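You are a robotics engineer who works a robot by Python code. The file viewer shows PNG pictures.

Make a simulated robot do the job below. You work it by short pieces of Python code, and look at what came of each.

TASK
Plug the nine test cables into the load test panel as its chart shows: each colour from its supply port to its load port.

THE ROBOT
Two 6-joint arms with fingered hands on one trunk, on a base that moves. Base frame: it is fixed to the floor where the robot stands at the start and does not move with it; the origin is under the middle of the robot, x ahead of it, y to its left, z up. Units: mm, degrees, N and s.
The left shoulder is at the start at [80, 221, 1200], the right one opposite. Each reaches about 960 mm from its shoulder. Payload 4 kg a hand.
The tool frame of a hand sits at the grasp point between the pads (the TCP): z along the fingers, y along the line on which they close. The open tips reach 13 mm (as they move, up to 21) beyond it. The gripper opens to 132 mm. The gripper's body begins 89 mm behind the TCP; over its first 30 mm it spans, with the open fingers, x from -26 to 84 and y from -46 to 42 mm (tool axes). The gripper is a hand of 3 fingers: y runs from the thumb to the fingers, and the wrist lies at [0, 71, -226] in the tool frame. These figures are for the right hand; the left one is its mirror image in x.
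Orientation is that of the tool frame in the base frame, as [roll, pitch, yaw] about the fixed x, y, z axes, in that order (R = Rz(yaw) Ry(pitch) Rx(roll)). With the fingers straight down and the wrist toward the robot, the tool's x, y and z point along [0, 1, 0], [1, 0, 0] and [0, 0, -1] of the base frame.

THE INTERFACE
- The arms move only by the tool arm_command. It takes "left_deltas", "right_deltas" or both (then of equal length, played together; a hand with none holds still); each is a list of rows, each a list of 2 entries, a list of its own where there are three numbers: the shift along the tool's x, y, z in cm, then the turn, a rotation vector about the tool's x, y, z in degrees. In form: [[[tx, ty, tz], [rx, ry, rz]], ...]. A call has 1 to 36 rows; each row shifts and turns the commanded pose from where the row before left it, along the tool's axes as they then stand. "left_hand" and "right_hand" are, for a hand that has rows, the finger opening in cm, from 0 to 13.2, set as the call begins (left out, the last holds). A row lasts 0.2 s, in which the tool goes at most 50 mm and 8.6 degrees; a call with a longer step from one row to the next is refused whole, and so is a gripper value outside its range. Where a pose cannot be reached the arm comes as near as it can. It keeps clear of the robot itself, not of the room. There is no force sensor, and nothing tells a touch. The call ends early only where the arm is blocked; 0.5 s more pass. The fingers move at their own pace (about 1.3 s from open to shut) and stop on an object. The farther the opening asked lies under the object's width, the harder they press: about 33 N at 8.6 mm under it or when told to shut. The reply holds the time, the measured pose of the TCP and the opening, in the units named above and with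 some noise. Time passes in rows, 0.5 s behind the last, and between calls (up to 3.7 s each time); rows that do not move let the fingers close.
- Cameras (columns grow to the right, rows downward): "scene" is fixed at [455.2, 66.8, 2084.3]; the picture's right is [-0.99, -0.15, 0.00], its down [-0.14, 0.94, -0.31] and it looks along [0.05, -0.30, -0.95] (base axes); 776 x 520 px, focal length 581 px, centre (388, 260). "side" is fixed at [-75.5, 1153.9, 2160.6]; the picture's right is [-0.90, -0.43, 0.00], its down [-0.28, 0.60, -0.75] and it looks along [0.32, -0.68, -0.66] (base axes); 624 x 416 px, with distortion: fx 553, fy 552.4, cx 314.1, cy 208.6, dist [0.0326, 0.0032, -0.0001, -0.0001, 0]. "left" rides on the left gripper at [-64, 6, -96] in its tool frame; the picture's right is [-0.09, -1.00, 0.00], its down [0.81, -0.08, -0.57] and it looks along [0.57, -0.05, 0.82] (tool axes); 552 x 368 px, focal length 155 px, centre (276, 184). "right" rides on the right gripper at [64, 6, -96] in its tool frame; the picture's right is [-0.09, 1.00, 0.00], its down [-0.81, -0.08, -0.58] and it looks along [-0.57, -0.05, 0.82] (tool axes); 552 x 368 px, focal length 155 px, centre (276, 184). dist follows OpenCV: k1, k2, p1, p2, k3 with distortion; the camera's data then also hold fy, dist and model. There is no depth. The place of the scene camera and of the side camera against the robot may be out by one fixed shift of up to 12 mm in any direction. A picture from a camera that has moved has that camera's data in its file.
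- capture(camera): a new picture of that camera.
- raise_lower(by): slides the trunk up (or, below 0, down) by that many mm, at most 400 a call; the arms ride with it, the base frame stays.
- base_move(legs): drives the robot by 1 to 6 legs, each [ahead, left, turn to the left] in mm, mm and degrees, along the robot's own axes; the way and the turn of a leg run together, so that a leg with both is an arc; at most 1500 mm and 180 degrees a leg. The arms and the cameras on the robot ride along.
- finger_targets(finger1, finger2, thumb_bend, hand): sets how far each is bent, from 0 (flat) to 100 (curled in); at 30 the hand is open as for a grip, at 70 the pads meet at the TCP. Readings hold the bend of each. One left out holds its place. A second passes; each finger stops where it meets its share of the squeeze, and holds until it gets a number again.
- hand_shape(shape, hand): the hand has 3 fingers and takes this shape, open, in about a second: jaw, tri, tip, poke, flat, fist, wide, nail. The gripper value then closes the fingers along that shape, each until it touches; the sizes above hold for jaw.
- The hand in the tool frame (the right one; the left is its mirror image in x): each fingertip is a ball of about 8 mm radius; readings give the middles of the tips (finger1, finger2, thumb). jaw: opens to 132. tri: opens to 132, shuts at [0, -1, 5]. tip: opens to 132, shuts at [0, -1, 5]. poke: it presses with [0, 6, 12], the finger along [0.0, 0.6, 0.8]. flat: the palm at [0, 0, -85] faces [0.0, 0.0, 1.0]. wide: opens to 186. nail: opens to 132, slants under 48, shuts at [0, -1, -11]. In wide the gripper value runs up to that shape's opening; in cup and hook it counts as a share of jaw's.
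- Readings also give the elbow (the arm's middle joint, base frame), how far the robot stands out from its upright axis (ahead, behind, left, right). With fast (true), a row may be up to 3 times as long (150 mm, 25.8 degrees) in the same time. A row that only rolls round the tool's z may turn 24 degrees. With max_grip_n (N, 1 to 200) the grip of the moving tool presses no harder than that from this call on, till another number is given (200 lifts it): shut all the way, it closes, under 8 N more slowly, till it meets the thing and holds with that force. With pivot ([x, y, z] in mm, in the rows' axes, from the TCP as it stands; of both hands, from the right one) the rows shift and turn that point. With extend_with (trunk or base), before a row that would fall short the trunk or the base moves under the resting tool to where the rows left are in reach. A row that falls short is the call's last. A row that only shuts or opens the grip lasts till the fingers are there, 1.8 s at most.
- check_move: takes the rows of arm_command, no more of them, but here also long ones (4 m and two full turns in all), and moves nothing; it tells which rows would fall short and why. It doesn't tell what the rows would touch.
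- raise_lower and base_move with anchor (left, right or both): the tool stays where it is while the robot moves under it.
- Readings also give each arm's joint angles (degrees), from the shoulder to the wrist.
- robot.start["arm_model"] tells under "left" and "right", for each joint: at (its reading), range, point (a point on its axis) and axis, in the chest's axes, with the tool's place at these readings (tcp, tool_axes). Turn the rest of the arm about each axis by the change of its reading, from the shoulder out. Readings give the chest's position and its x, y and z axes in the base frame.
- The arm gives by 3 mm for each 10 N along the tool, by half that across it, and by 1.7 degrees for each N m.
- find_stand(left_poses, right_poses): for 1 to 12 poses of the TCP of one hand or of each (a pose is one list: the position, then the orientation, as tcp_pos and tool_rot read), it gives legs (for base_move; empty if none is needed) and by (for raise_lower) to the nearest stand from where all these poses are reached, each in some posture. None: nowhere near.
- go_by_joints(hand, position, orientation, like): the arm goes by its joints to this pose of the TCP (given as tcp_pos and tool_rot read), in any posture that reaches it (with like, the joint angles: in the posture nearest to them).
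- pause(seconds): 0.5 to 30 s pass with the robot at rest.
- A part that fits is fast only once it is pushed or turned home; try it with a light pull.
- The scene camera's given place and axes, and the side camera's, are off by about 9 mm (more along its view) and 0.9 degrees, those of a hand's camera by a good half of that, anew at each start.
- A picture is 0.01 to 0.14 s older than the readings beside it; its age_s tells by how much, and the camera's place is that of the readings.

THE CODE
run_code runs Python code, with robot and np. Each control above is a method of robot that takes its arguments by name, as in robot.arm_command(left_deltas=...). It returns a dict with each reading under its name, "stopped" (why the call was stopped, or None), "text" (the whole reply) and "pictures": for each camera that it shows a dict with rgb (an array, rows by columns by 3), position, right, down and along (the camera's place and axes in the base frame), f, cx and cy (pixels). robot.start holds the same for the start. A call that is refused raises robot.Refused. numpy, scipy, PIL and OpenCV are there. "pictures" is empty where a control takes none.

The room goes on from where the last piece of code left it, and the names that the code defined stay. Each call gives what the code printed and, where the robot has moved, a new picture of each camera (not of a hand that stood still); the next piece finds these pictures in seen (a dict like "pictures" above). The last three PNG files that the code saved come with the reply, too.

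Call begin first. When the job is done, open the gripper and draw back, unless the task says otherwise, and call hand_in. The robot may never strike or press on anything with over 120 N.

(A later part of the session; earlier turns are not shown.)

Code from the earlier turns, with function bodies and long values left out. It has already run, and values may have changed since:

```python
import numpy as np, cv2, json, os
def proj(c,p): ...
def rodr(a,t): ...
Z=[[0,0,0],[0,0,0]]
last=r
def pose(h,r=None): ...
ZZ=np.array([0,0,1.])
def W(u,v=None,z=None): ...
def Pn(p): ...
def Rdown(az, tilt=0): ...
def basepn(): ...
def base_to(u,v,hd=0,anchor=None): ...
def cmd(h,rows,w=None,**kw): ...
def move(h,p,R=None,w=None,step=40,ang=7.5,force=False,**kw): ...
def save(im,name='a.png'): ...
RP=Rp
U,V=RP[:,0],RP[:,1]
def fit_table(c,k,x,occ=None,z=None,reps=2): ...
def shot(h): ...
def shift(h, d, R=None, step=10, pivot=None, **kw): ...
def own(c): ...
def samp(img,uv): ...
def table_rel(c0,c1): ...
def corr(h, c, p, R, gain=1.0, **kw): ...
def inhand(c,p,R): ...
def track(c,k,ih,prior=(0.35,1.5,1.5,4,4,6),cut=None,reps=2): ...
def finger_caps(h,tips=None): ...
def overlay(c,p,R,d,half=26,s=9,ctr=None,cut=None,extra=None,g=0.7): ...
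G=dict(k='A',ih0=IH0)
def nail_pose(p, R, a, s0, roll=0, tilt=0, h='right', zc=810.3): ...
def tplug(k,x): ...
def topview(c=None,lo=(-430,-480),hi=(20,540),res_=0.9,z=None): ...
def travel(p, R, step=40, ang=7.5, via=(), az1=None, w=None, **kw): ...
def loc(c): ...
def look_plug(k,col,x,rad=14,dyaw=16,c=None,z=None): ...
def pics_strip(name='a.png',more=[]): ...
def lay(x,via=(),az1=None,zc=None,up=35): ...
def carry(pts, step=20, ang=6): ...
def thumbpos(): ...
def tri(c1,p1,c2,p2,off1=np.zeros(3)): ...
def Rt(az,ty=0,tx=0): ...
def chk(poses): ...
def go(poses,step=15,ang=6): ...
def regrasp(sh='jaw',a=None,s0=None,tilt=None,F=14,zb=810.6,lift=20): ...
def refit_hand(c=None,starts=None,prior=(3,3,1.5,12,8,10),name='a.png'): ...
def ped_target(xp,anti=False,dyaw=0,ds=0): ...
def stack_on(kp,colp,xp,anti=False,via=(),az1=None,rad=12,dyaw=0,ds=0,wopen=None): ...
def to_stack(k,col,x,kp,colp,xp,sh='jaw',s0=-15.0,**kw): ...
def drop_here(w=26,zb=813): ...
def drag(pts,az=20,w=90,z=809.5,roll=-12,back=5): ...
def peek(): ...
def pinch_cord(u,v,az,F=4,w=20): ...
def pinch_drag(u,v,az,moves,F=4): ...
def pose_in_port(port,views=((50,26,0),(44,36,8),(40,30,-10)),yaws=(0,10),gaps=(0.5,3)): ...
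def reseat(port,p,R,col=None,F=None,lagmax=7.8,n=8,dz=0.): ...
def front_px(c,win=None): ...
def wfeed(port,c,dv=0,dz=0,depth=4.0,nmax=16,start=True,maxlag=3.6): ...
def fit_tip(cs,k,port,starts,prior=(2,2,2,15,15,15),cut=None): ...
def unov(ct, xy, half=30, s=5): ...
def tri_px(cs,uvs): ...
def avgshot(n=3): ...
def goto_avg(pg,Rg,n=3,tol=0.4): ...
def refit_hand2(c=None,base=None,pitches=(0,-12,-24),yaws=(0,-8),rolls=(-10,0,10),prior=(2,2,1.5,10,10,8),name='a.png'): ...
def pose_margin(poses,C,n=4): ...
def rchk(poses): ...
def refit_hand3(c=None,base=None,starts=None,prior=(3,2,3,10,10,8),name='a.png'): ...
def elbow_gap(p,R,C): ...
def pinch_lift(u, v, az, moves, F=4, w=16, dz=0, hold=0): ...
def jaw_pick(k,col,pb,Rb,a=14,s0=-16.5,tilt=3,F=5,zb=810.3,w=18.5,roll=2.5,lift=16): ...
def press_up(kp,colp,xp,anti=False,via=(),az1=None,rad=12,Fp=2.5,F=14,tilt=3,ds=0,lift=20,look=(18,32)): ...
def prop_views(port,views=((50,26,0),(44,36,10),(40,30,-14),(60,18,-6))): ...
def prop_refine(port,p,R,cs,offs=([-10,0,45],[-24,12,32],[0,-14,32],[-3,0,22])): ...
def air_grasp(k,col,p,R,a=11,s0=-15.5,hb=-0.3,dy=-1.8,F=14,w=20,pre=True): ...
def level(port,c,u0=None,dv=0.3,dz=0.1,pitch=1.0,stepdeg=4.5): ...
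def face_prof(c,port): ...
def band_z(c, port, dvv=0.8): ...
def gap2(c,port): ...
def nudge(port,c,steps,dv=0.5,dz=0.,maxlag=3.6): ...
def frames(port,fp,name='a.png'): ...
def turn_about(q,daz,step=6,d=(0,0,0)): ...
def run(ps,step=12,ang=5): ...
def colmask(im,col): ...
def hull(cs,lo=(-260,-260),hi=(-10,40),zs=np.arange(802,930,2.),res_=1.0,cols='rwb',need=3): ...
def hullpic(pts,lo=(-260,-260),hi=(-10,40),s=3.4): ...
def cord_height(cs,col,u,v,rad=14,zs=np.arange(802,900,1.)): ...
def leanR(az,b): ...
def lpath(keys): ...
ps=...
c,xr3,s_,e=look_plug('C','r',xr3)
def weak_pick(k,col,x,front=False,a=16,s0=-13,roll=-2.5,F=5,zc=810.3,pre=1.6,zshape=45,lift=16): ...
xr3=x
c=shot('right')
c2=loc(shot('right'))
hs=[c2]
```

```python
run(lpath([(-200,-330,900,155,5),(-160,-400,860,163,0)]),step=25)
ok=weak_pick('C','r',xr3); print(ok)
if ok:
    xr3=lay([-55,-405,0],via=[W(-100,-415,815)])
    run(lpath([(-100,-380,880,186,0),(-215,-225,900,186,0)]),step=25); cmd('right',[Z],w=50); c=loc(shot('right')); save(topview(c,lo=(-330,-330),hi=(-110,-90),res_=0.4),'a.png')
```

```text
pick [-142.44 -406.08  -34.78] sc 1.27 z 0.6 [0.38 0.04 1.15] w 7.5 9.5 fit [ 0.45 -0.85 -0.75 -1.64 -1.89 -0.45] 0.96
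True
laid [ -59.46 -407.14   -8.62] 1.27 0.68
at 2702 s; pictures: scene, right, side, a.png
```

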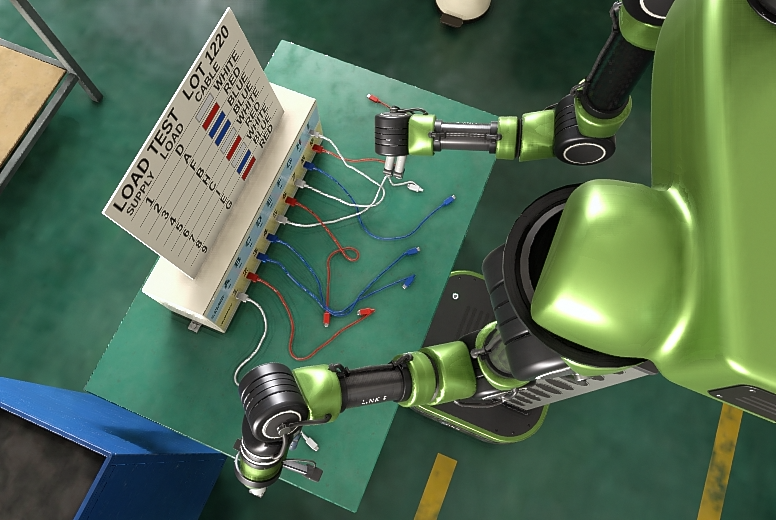

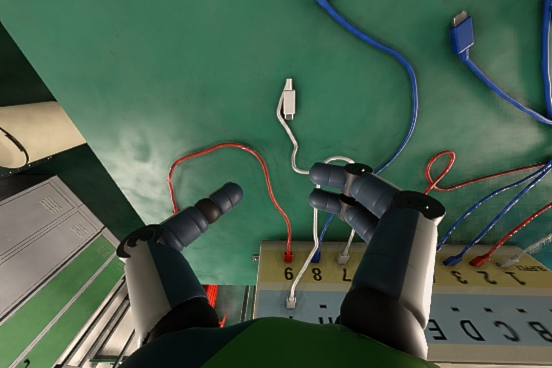

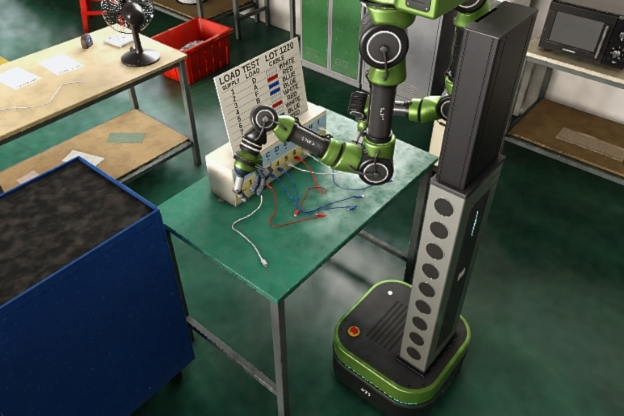

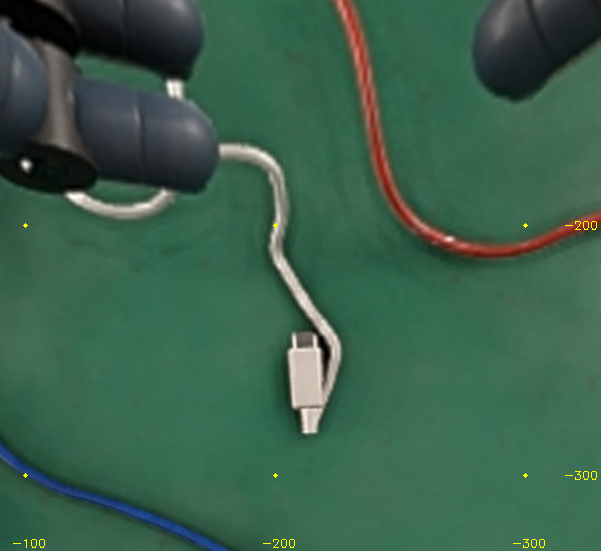

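```python
cmd('right',[Z],w=16); R=Rdown(205); travel(W(-219,-205,850),R,az1=205,step=20); move('right',W(-219,-205,815),R,step=8); c=loc(shot('right')); corr('right',c,W(-219,-205,799),R)
cmd('right',[Z],w=0,max_grip_n=5); print(last['right_grip_width'])
ims=[]
for k in ((-228,-210,835,208),(-228,-225,870,222),(-218,-245,905,240)):
    carry([k],step=8,ang=5); cmd('right',[Z]*4); ims.append(shot('right')['rgb'][40:260,130:430])
save(cv2.resize(np.hstack(ims),None,fx=1.4,fy=1.4,interpolation=cv2.INTER_CUBIC),'a.png')
```

```text
0.2
at 2716 s; pictures: scene, right, side, a.png
```

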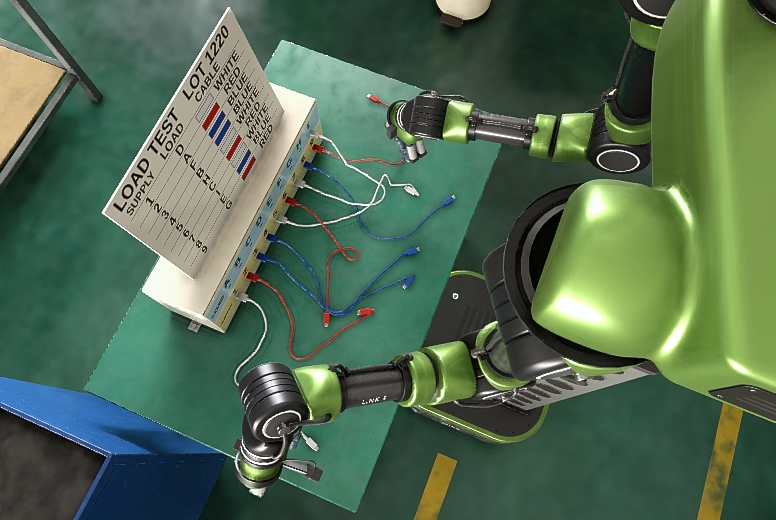

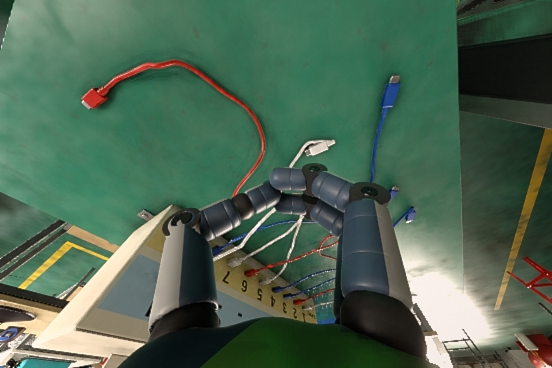

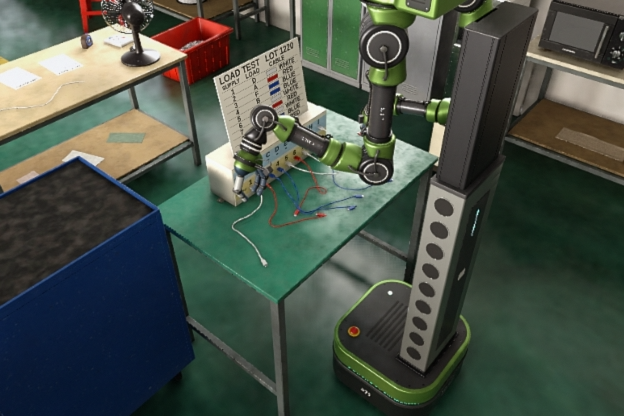

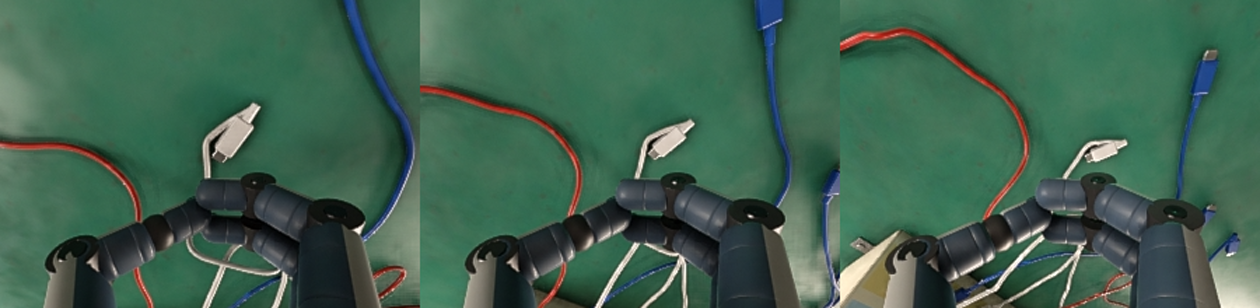

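```python
def nail_cord(u,v,az,w=16,F=5,col=None):
    R=Rdown(az)@rodr([1,0,0],0); cmd('right',[Z],w=w+8,max_grip_n=30); travel(W(u,v,850),R,az1=az,step=20); move('right',W(u,v,816),R,step=8); c0=loc(shot('right'))
    if col:
        g=np.mgrid[-10:10.1:.5,-10:10.1:.5].reshape(2,-1).T; m=samp(colmask(c0['rgb'],col).astype(np.float32),proj(c0,W(np.c_[g+[u,v],np.full(len(g),802.5)])))*(np.hypot(*g.T)<10)
        d=(g*m[:,None]).sum(0)/max(m.sum(),1e-6); y=(R[:,1]@RP)[:2]; d=y*(d@y); print('cord off',d,m.sum()); u,v=u+d[0],v+d[1]
    corr('right',c0,W(u,v,801),R,w=w); c1=table_rel(c0,shot('right')); corr('right',c1,W(u,v,795.8),R); c1=table_rel(c0,shot('right')); print('z',Pn(c1['tp']))
    cmd('right',[Z],w=0,max_grip_n=F); print('w',last['right_grip_width'])
nail_cord(-219,-204,205,col='w'); shift('right',ZZ*22,step=6); c=shot('right'); save(overlay(c,W(0,0,0),np.eye(3),None,half=100,s=4,ctr=(276,150)),'a.png')
```

```text
cord off [-0.45  0.97] 366.77875
z [-219.84 -203.45  797.44]
w 0.0
at 2725 s; pictures: scene, right, side, a.png
```

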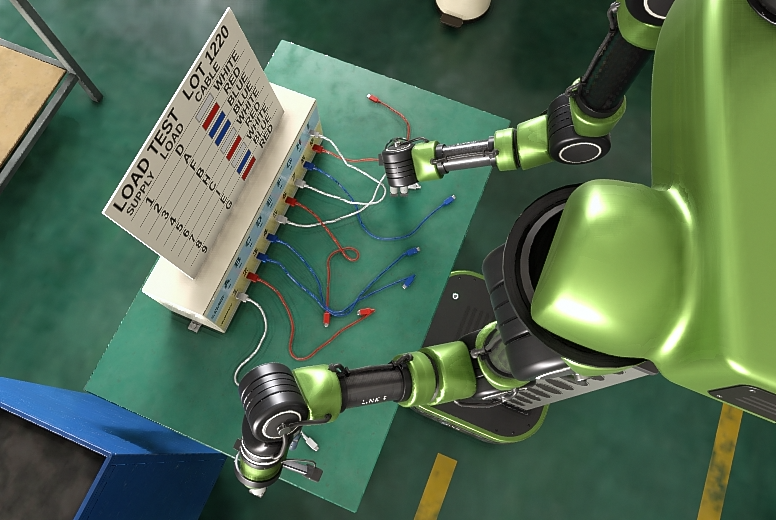

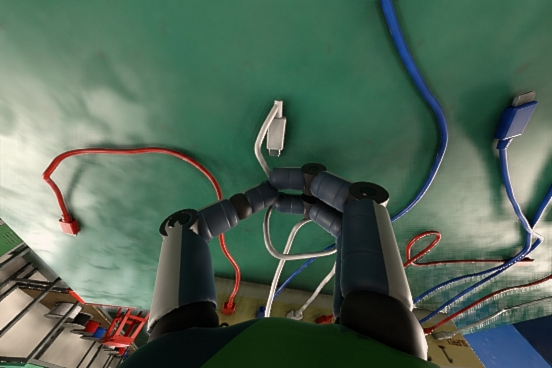

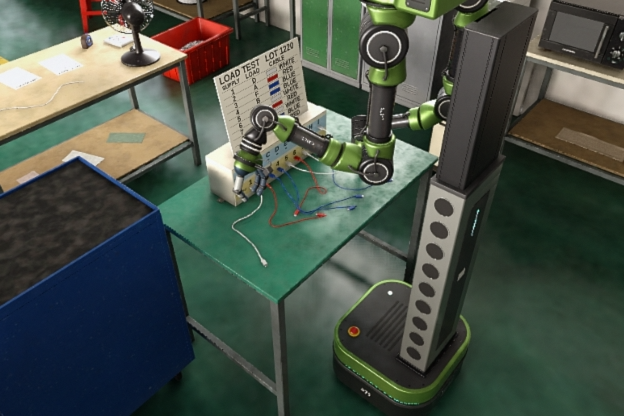

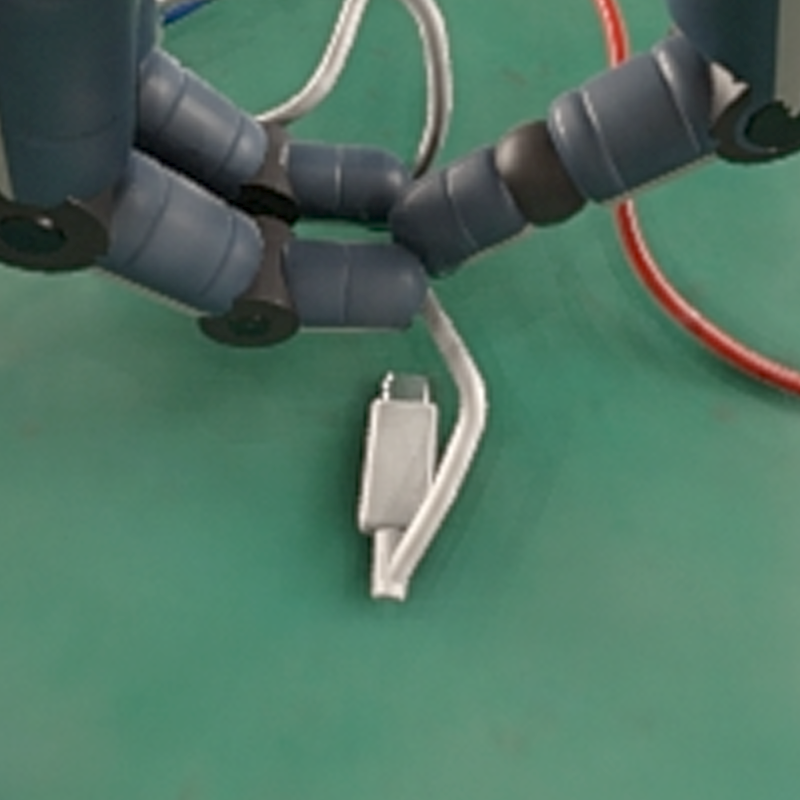

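```python
ims=[]
for k in ((-228,-212,850,212),(-226,-225,880,226),(-218,-240,905,240)):
    carry([k],step=6,ang=4); cmd('right',[Z]*3); ims.append(shot('right')['rgb'][40:260,130:430])
save(cv2.resize(np.hstack(ims),None,fx=1.4,fy=1.4,interpolation=cv2.INTER_CUBIC),'a.png')
```

```text
at 2732 s; pictures: scene, right, side, a.png
```

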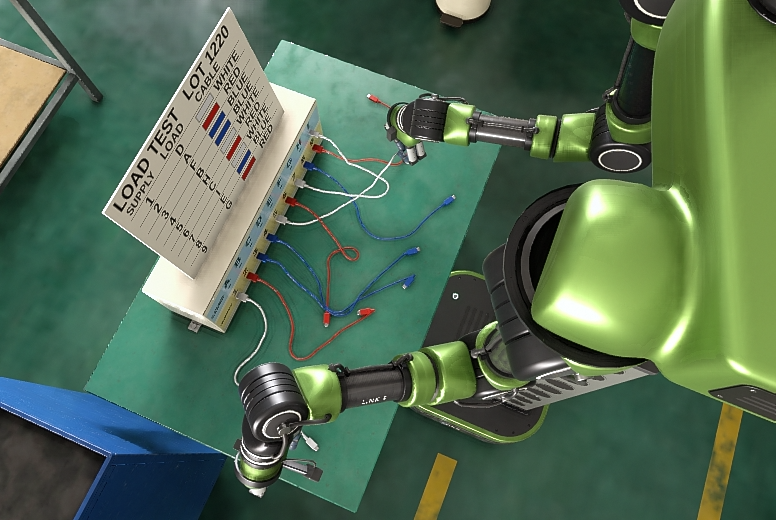

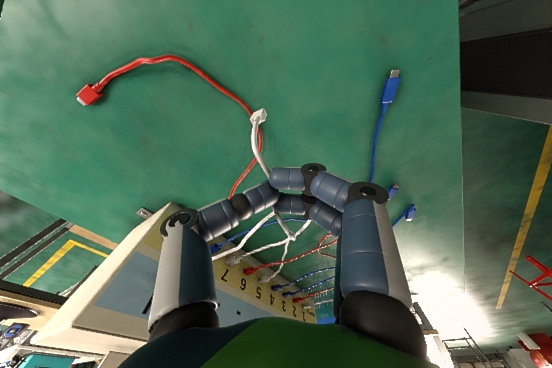

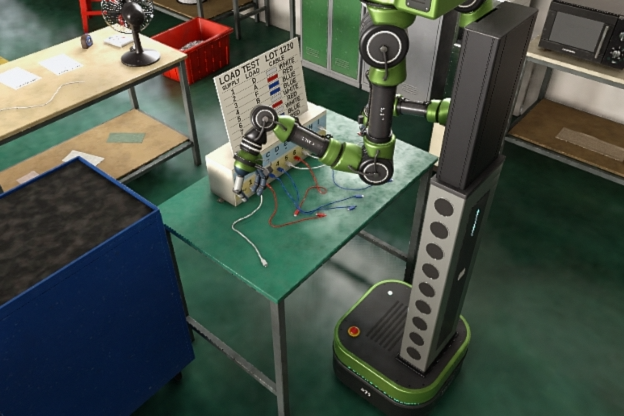

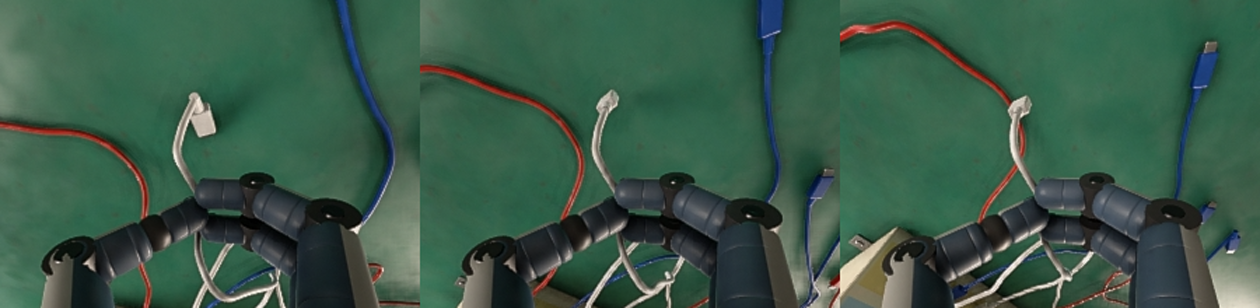

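```python
ims=[]
for ks in ([(-232,-222,880,244),(-240,-205,862,248)],[(-246,-175,838,254)],[(-250,-140,812,260)]):
    carry(ks,step=6,ang=4); ims.append(shot('right')['rgb'][10:230,130:430])
cmd('right',[Z],w=24,max_grip_n=30); cmd('right',[Z],w=44); shift('right',ZZ*15,step=6); ims.append(shot('right')['rgb'][10:230,130:430])
save(np.hstack(ims),'a.png')
```

```text
at 2742 s; pictures: scene, right, side, a.png
```

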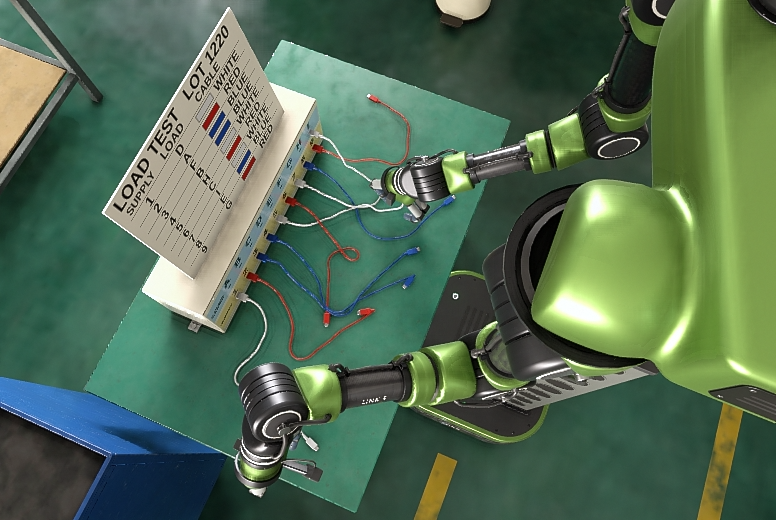

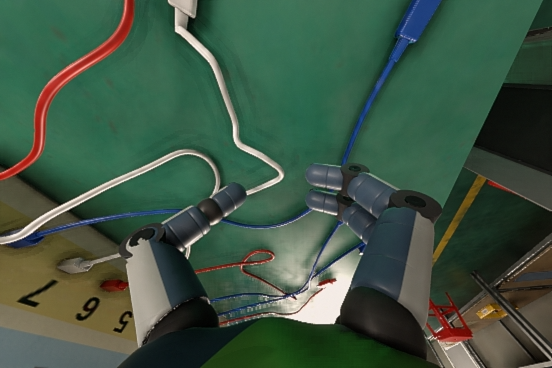

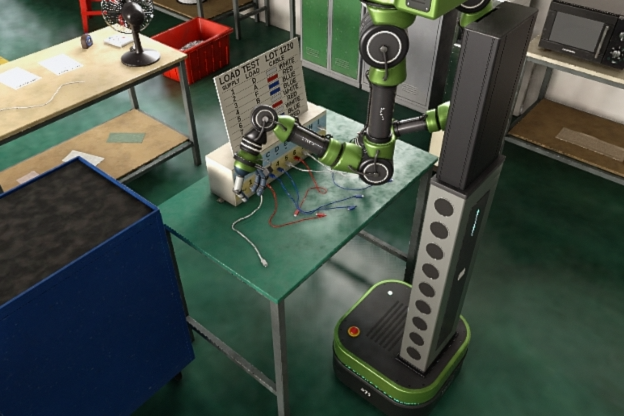

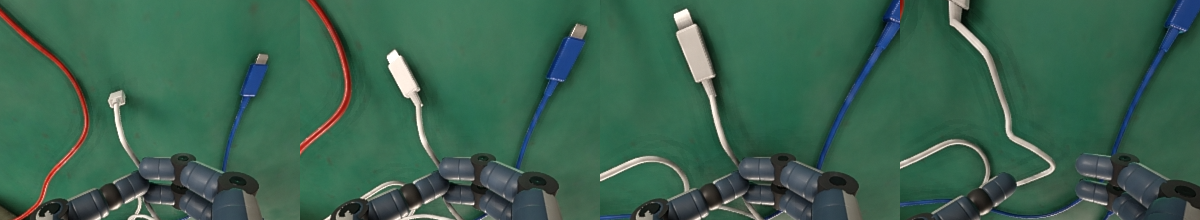

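```python
shift('right',ZZ*55,step=10); run(lpath([(-250,-190,905,220,0),(-235,-250,900,186,0)]),step=25); c=loc(shot('right')); run(lpath([(-255,-235,895,140,8)]),step=25); c2=loc(shot('right'))
save(np.hstack([topview(q,lo=(-340,-340),hi=(-120,-90),res_=0.42) for q in (c,c2)]),'a.png')
```

```text
at 2752 s; pictures: scene, right, side, a.png
```

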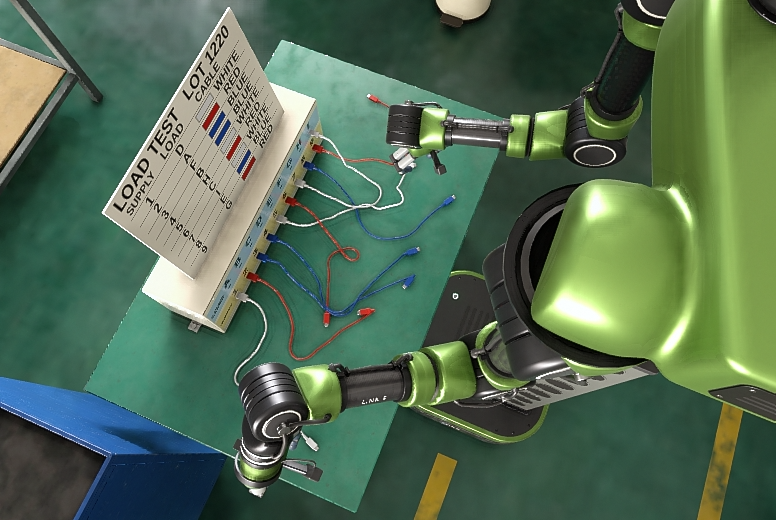

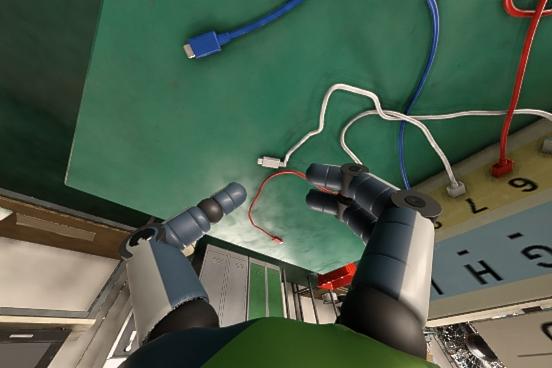

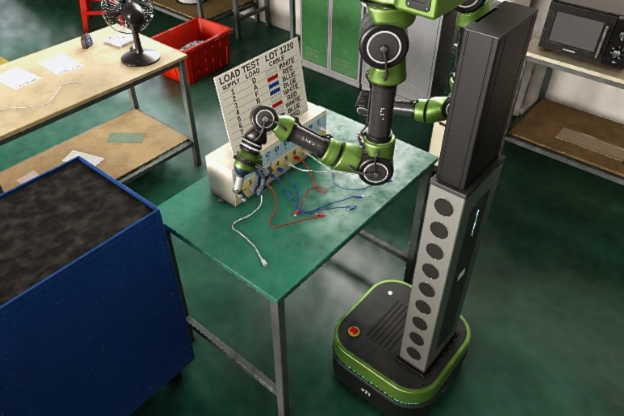

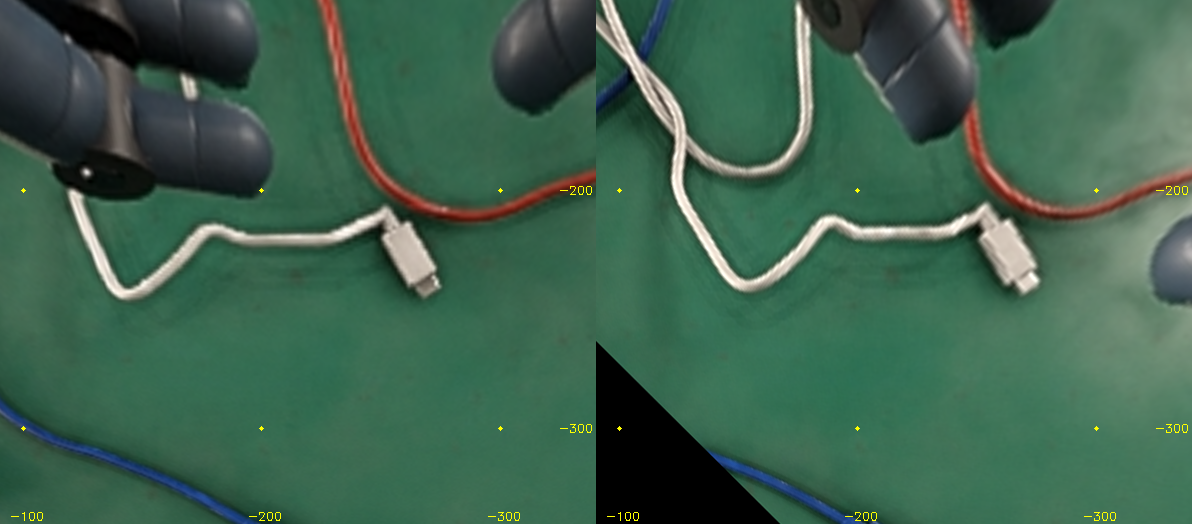

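```python
run(lpath([(-180,-360,900,170,3),(-85,-405,870,186,0)]),step=25)
ok=weak_pick('C','r',xr3); print(ok)
if ok:
    xr3=lay([25,-400,3],via=[W(-20,-405,815)])
    run(lpath([(-20,-400,870,186,0),(-150,-340,900,186,0),(-240,-265,890,140,8)]),step=25); cmd('right',[Z],w=50); c=loc(shot('right')); run(lpath([(-225,-262,870,60,12)]),step=25); c2=shot('right')
    save(np.hstack([topview(q,lo=(-300,-340),hi=(-130,-160),res_=0.33) for q in (c,c2)]),'a.png')
```

```text
Traceback (most recent call last):
  File "code318", line 2, in <module>
    ok=weak_pick('C','r',xr3); print(ok)
  File "code303", line 20, in weak_pick
    if e_[2]>2.0: raise RuntimeError(f'fingers stand too high {e_}')
                  ^^^^^^^^^^^^^^^^^^^^^^^^^^^^^^^^^^^^^^^^^^^^^^^^^^
RuntimeError: fingers stand too high [ 0.06 -0.11  2.82  0.5  -0.    0.7 ]
at 2762 s; pictures: scene, right, side
```

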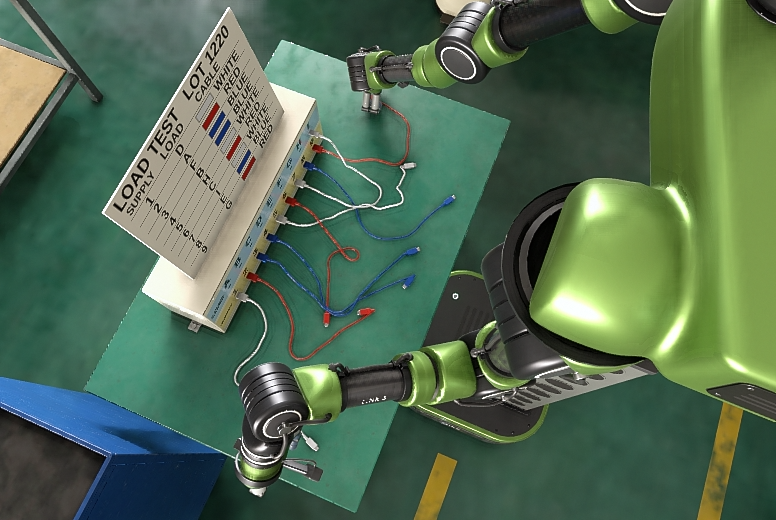

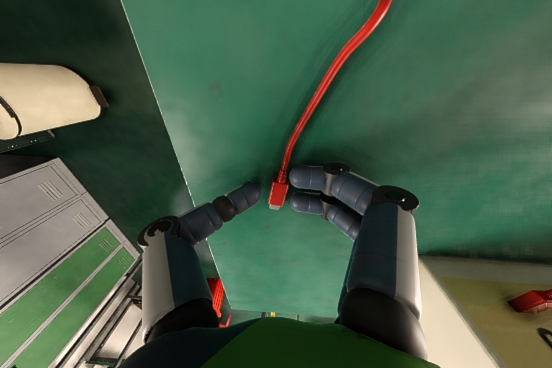

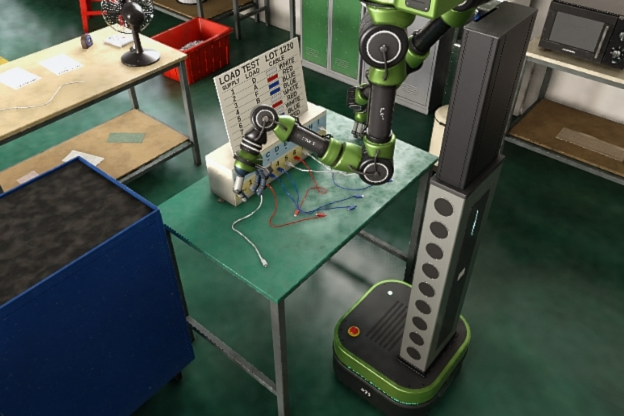

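```python
c1=shot('right'); print(Pn(c1['tp']))
if Pn(c1['tp'])[2]<799.6:
    x1,e=fit_table(c1,'C',xr3); cmd('right',[Z],w=0,max_grip_n=5); c2=shot('right'); shift('right',ZZ*16,step=8); c3=shot('right'); ih0=inhand(c1,*tplug('C',x1)); G.clear(); G.update(k='C',col='r',ih0=ih0,front=False)
    ih,xx,e=track(c3,'C',ih0,prior=(0.7,2,1.5,5,4,8)); G['ih']=G['fit']=ih; G['pics']=[c1,c2,c3]; print(x1,xx,e,last['right_grip_width']); pics_strip()
```

```text
[ -78.43 -409.2   799.39]
[ -59.79 -407.25   -7.98] [ 0.06 -1.94 -0.8   0.07  0.07  4.73] 1.0637621723090234 4.2
at 2765 s; pictures: scene, right, side, a.png
```

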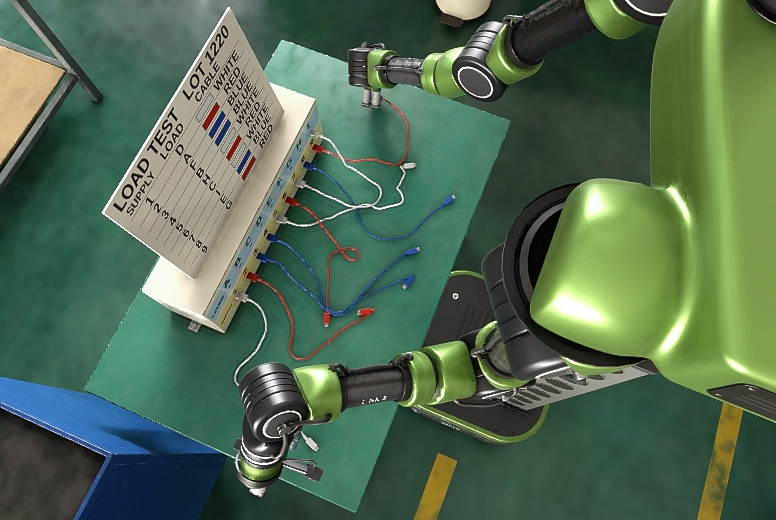

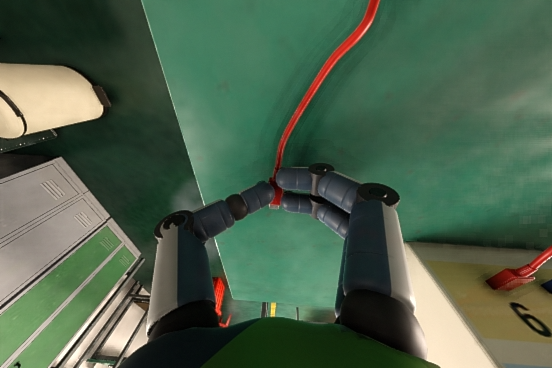

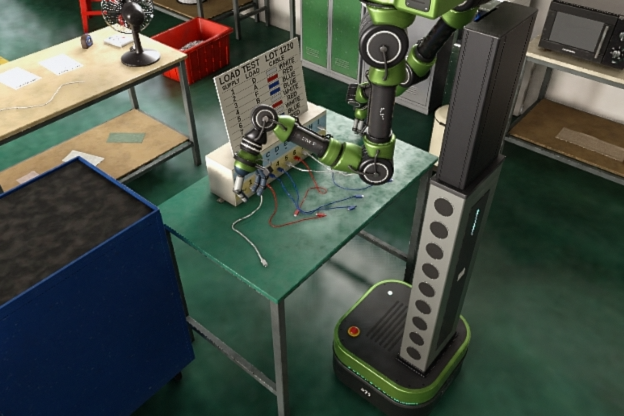

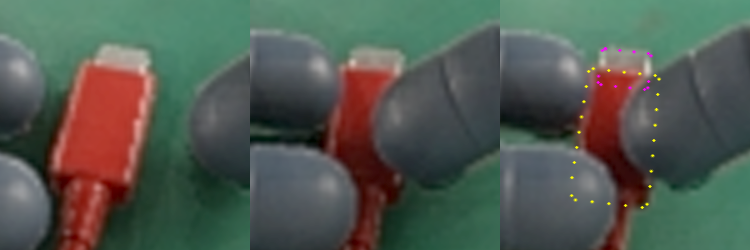

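```python
shift('right',-ZZ*10); ps=[(pose('right')[0]+U*70+V*5,pose('right')[1])]; print(chk(ps)); run(ps,step=8); cmd('right',[Z]*15); print(last['right_grip_width']); drop_here(w=21,zb=811.5)
c,xr3,s_,e=look_plug('C','r',np.array([10.,-402,-5]),rad=20,dyaw=24); print(xr3,s_)
run(lpath([(-40,-400,870,186,0),(-150,-340,900,186,0),(-240,-265,890,140,8)]),step=25); cmd('right',[Z],w=50); c=loc(shot('right')); run(lpath([(-250,-262,872,100,14),(-235,-262,872,55,12)]),step=25); c2=shot('right')
save(np.hstack([topview(q,lo=(-300,-340),hi=(-130,-160),res_=0.33) for q in (c,c2)]),'a.png')
```

```text
{'joint': -999, 'table': -9, 'panel': 37, 'arm': 343}
Traceback (most recent call last):
  File "code320", line 1, in <module>
    shift('right',-ZZ*10); ps=[(pose('right')[0]+U*70+V*5,pose('right')[1])]; print(chk(ps)); run(ps,step=8); cmd('right',[Z]*15); print(last['right_grip_width']); drop_here(w=21,zb=811.5)
                                                                                              ~~~^^^^^^^^^^^
  File "code282", line 2, in run
    o=chk(ps); assert o['joint']>=1 and o['panel']>=2 and o['arm']>=10,o
                      ^^^^^^^^^^^^^^^^^^^^^^^^^^^^^^^^^^^^^^^^^^^^^^^^
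AssertionError: {'joint': -999, 'table': -9, 'panel': 37, 'arm': 343}
at 2765 s; pictures: scene, right, side
```

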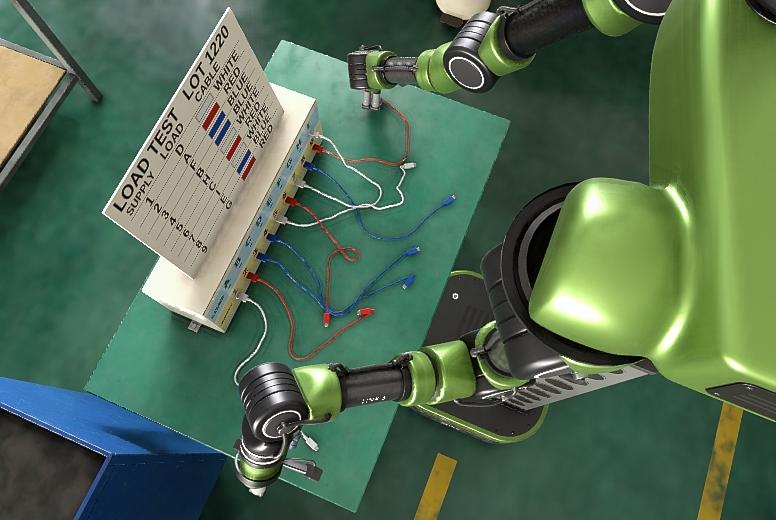

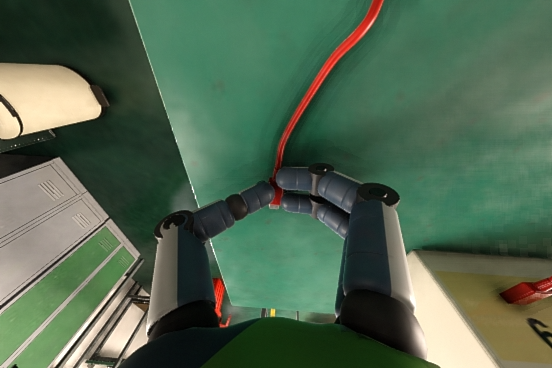

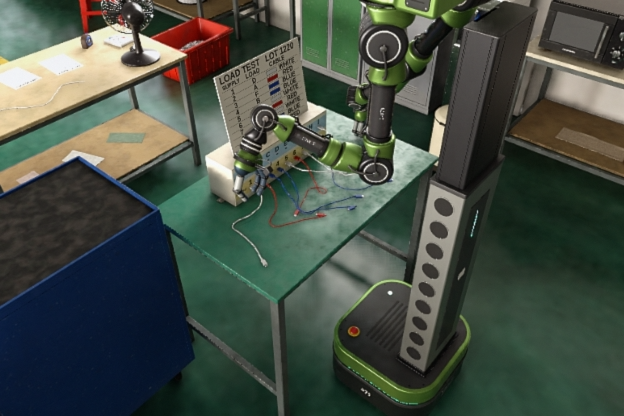

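```python
shift('right',ZZ*4); b,_=basepn(); base_to(b[0]+65,b[1]+5,0); cmd('right',[Z]*12); print(last['right_grip_width'],Pn(pose('right')[0])); drop_here(w=21,zb=812)
c,xr3,s_,e=look_plug('C','r',np.array([5.,-402,-5]),rad=20,dyaw=24); print(xr3,s_)
run(lpath([(-40,-400,870,186,0),(-150,-340,900,186,0),(-240,-265,890,140,8)]),step=25); cmd('right',[Z],w=50); c=loc(shot('right')); run(lpath([(-250,-262,872,100,14),(-235,-262,872,55,12)]),step=25); c2=shot('right')
save(np.hstack([topview(q,lo=(-300,-340),hi=(-130,-160),res_=0.33) for q in (c,c2)]),'a.png')
```

```text
4.0 [ -14.93 -403.77  810.5 ]
[   1.9  -402.13   -3.02] 1.2793819
at 2785 s; pictures: scene, right, left, side, a.png
```

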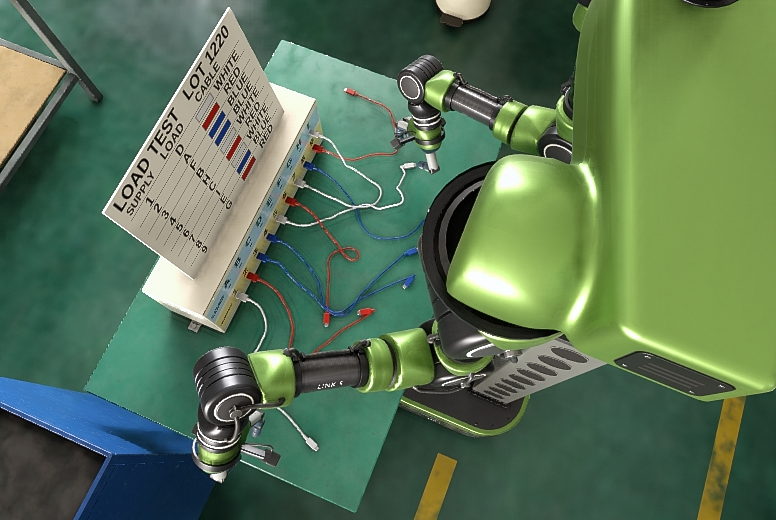

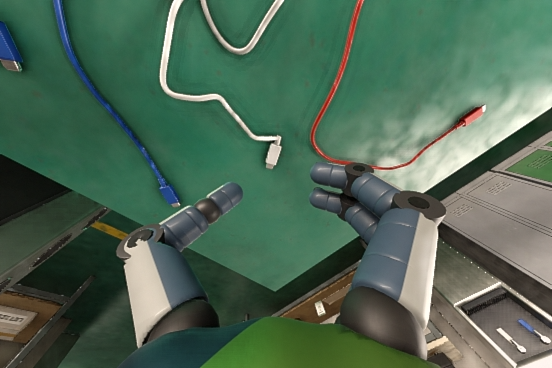

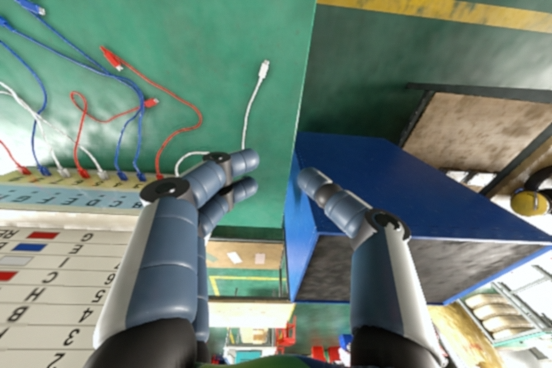

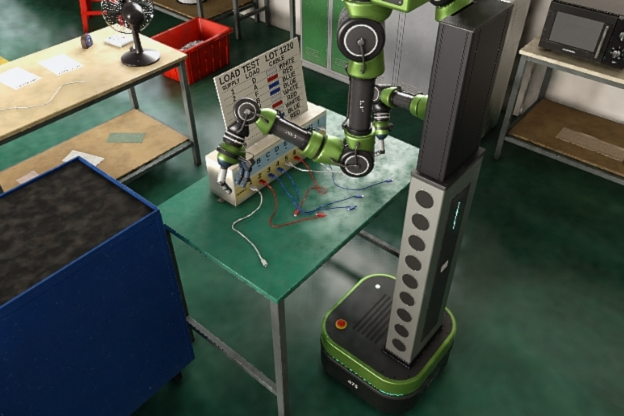

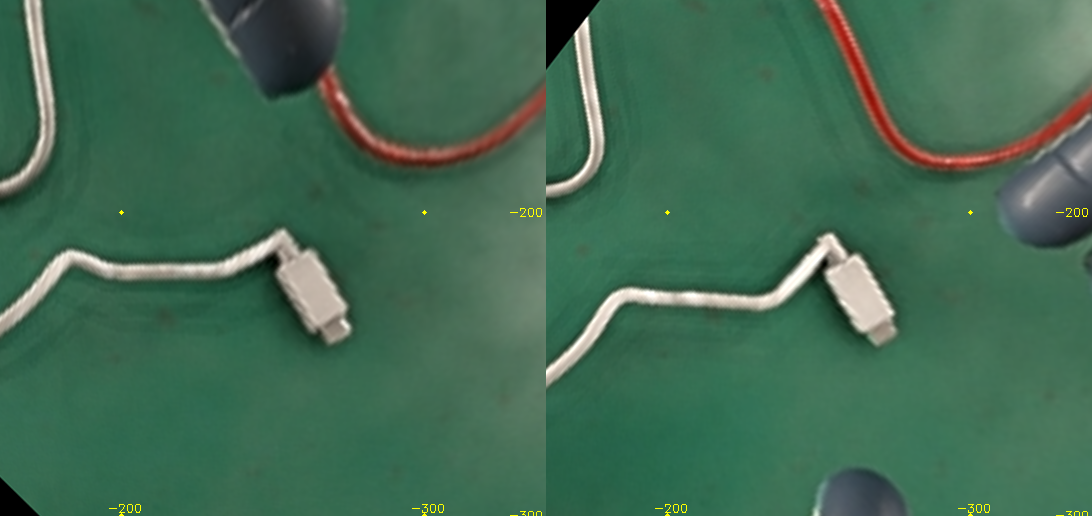

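```python
def cord_pts(c,col,ctr,rad=70,z=802.):
    g=np.mgrid[-rad:rad+.1:1.,-rad:rad+.1:1.].reshape(2,-1).T+ctr[:2]; Pw=W(np.c_[g,np.full(len(g),z)]); uv=proj(c,Pw)
    ok=(samp(colmask(c['rgb'],col).astype(np.float32),uv)>0.8)&(samp(own(c).astype(np.float32),uv)<0.1); return Pw[ok]
def fing_gap(pg,Rg,Pw,w=21,nail=True):
    y=w/2+7.5; tips=np.array([[12,y,-11],[-12,y,-11],[0,-y,-12.3]] if nail else [[12,y,5],[-12,y,5],[0,-y,4]]); Q=(Pw-pg)@Rg; best=99
    for a,b,r in finger_caps('right',tips):
        t=np.clip(((Q-a)@(b-a))/((b-a)@(b-a)),0,1); best=min(best,(np.linalg.norm(Q-a-t[:,None]*(b-a),axis=1)-r).min())
    return best-1.5
c2,xw1,s_,e=look_plug('C','w',np.array([-236.,-268,210]),c=c2); print(xw1,s_,e)
Pr=cord_pts(c2,'r',xw1); Pwh=W(np.array([[-208,-252,804],[-214,-243,809],[-219,-235,814],[-220,-220,817],[-220,-205,817]]))
for a in(4,10,16):
    print(a,[(s0,round(fing_gap(*nail_pose(*tplug('C',xw1),a,s0,-2.5),Pr),1),round(fing_gap(*nail_pose(*tplug('C',xw1),a,s0,-2.5),Pwh),1)) for s0 in(-9,-11,-13)])
```

```text
[-236.74 -269.08  209.97] 1.0366694 0.6768914704565344
4 [(-9, np.float64(-3.5), np.float64(8.7)), (-11, np.float64(-4.4), np.float64(7.4)), (-13, np.float64(-5.3), np.float64(5.5))]
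10 [(-9, np.float64(-4.3), np.float64(6.3)), (-11, np.float64(-5.0), np.float64(6.0)), (-13, np.float64(-5.9), np.float64(5.9))]
16 [(-9, np.float64(-4.4), np.float64(3.9)), (-11, np.float64(-5.1), np.float64(3.7)), (-13, np.float64(-5.4), np.float64(3.9))]
at 2785 s; pictures: none, as the robot has not moved
```

```python
run(lpath([(-250,-280,875,100,14),(-180,-360,895,160,5),(-40,-402,870,190,0)]),step=25); b,_=basepn(); base_to(-510,-40,0)
ok=weak_pick('C','r',xr3); print(ok)
if ok:
    xr3=lay([55,-412,-3])
    run(lpath([(0,-410,870,186,0),(-150,-340,900,186,0),(-200,-280,890,140,8)]),step=25); base_to(-570,0,0); cmd('right',[Z],w=50); run(lpath([(-250,-262,872,100,14),(-235,-262,872,55,12)]),step=25); c2=shot('right')
    c2,xw1,s_,e=look_plug('C','w',xw1,c=c2); print(xw1,s_,e,fing_gap(*nail_pose(*tplug('C',xw1),14,-12,-2.5),cord_pts(c2,'r',xw1,rad=90)))
```

```text
Traceback (most recent call last):
  File "code323", line 2, in <module>
    ok=weak_pick('C','r',xr3); print(ok)
  File "code303", line 20, in weak_pick
    if e_[2]>2.0: raise RuntimeError(f'fingers stand too high {e_}')
                  ^^^^^^^^^^^^^^^^^^^^^^^^^^^^^^^^^^^^^^^^^^^^^^^^^^
RuntimeError: fingers stand too high [ 0.38 -0.31  3.76 -0.2  -0.33  0.49]
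at 2801 s; pictures: scene, right, left, side
```

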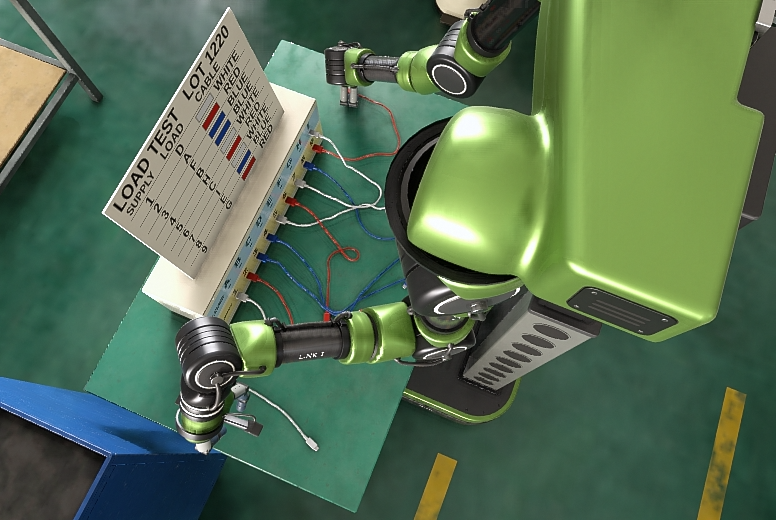

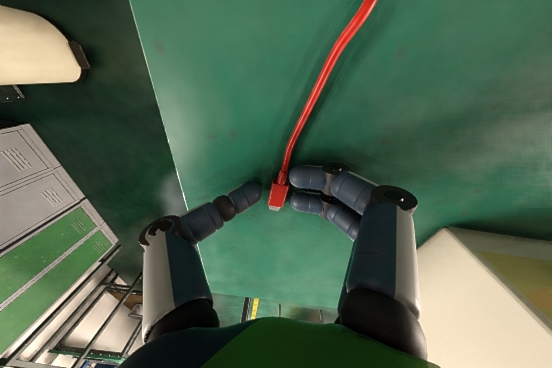

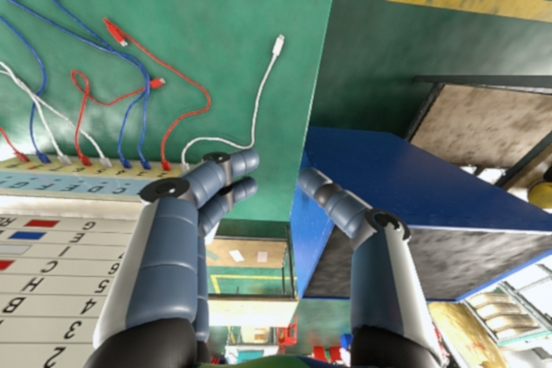

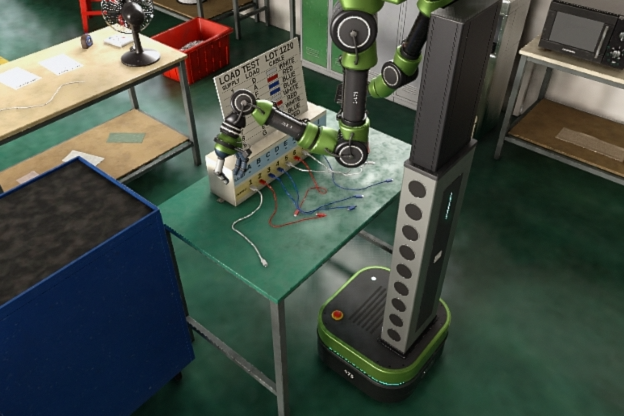

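```python
def feel(k,x,n=6):
    c=shot('right'); ref=c; zs=[Pn(c['tp'])[2]]; im=[fit_table(dict(ref,rgb=c['rgb']),k,x,reps=1)[0]]
    for i in range(n):
        shift('right',-ZZ*1.0); c=shot('right'); zs.append(Pn(c['tp'])[2]); im.append(fit_table(dict(ref,rgb=c['rgb']),k,im[-1],reps=1)[0])
        d=np.linalg.norm(im[-1][:2]-im[-2][:2]); print(round(zs[-1],1),round(d,2),end=' | ')
        if d<0.25 and zs[-1]<799.3: break
    return c
print(Pn(pose('right')[0])); c1=feel('C',xr3,4)
```

```text
[ -14.88 -405.93  799.1 ]
797.2 0.36 | 797.2 0.44 | 797.0 0.29 | 797.2 0.44 |
at 2804 s; pictures: scene, side
```

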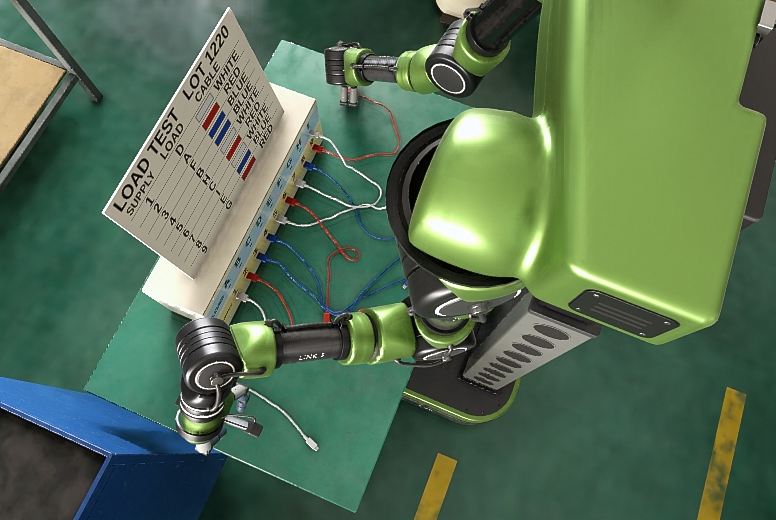

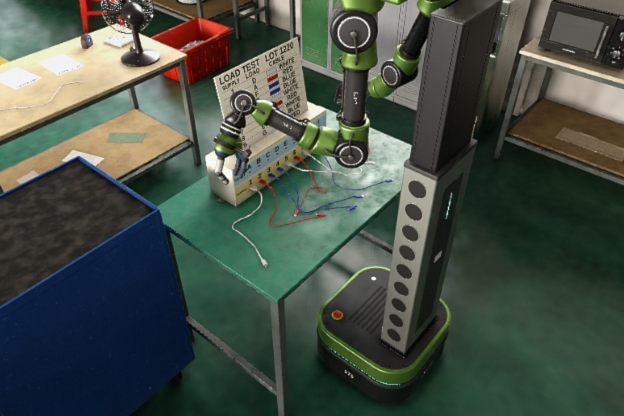

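```python
def close_lift(k,col,x,F=5,lift=16):
    c1=shot('right'); x1,e=fit_table(c1,k,x); cmd('right',[Z],w=0,max_grip_n=F); w2=last['right_grip_width']; c2=shot('right'); shift('right',ZZ*lift,step=8); c3=shot('right'); ih0=inhand(c1,*tplug(k,x1)); G.clear(); G.update(k=k,col=col,ih0=ih0,front=False)
    ih,xx,e=track(c3,k,ih0,prior=(0.7,2,1.5,5,4,8)); G['ih']=G['fit']=ih; G['pics']=[c1,c2,c3]; print(x1,xx,round(e,2),'w',w2,last['right_grip_width']); pics_strip()
shift('right',ZZ*2.5); close_lift('C','r',xr3)
if last['right_grip_width']>3.5:
    p0,R0=pose('right'); run([(p0+U*50-V*8-ZZ*6,R0)],step=8); cmd('right',[Z]*15); drop_here(w=21,zb=812)
    c,xr3,s_,e=look_plug('C','r',xr3+[50,-8,0],rad=20,dyaw=24); print(xr3,s_)
    run(lpath([(0,-410,870,186,0),(-150,-340,900,186,0),(-200,-280,890,140,8)]),step=25); base_to(-570,0,0); cmd('right',[Z],w=50); run(lpath([(-250,-262,872,100,14),(-235,-262,872,55,12)]),step=25); c2=shot('right')
    c2,xw1,s_,e=look_plug('C','w',xw1,c=c2); print(xw1,s_,e,fing_gap(*nail_pose(*tplug('C',xw1),14,-12,-2.5),cord_pts(c2,'r',xw1,rad=90)))
```

```text
[   2.01 -402.21   -2.48] [ 0.54 -0.84 -0.49 -2.66 -1.32  3.43] 1.07 w 7.7 7.4
[  52.36 -411.47   -0.12] 1.283373
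[-236.5  -269.4   210.44] 1.0400432 0.539026218112402 26.082819962564763
at 2828 s; pictures: scene, right, left, side, a.png
```

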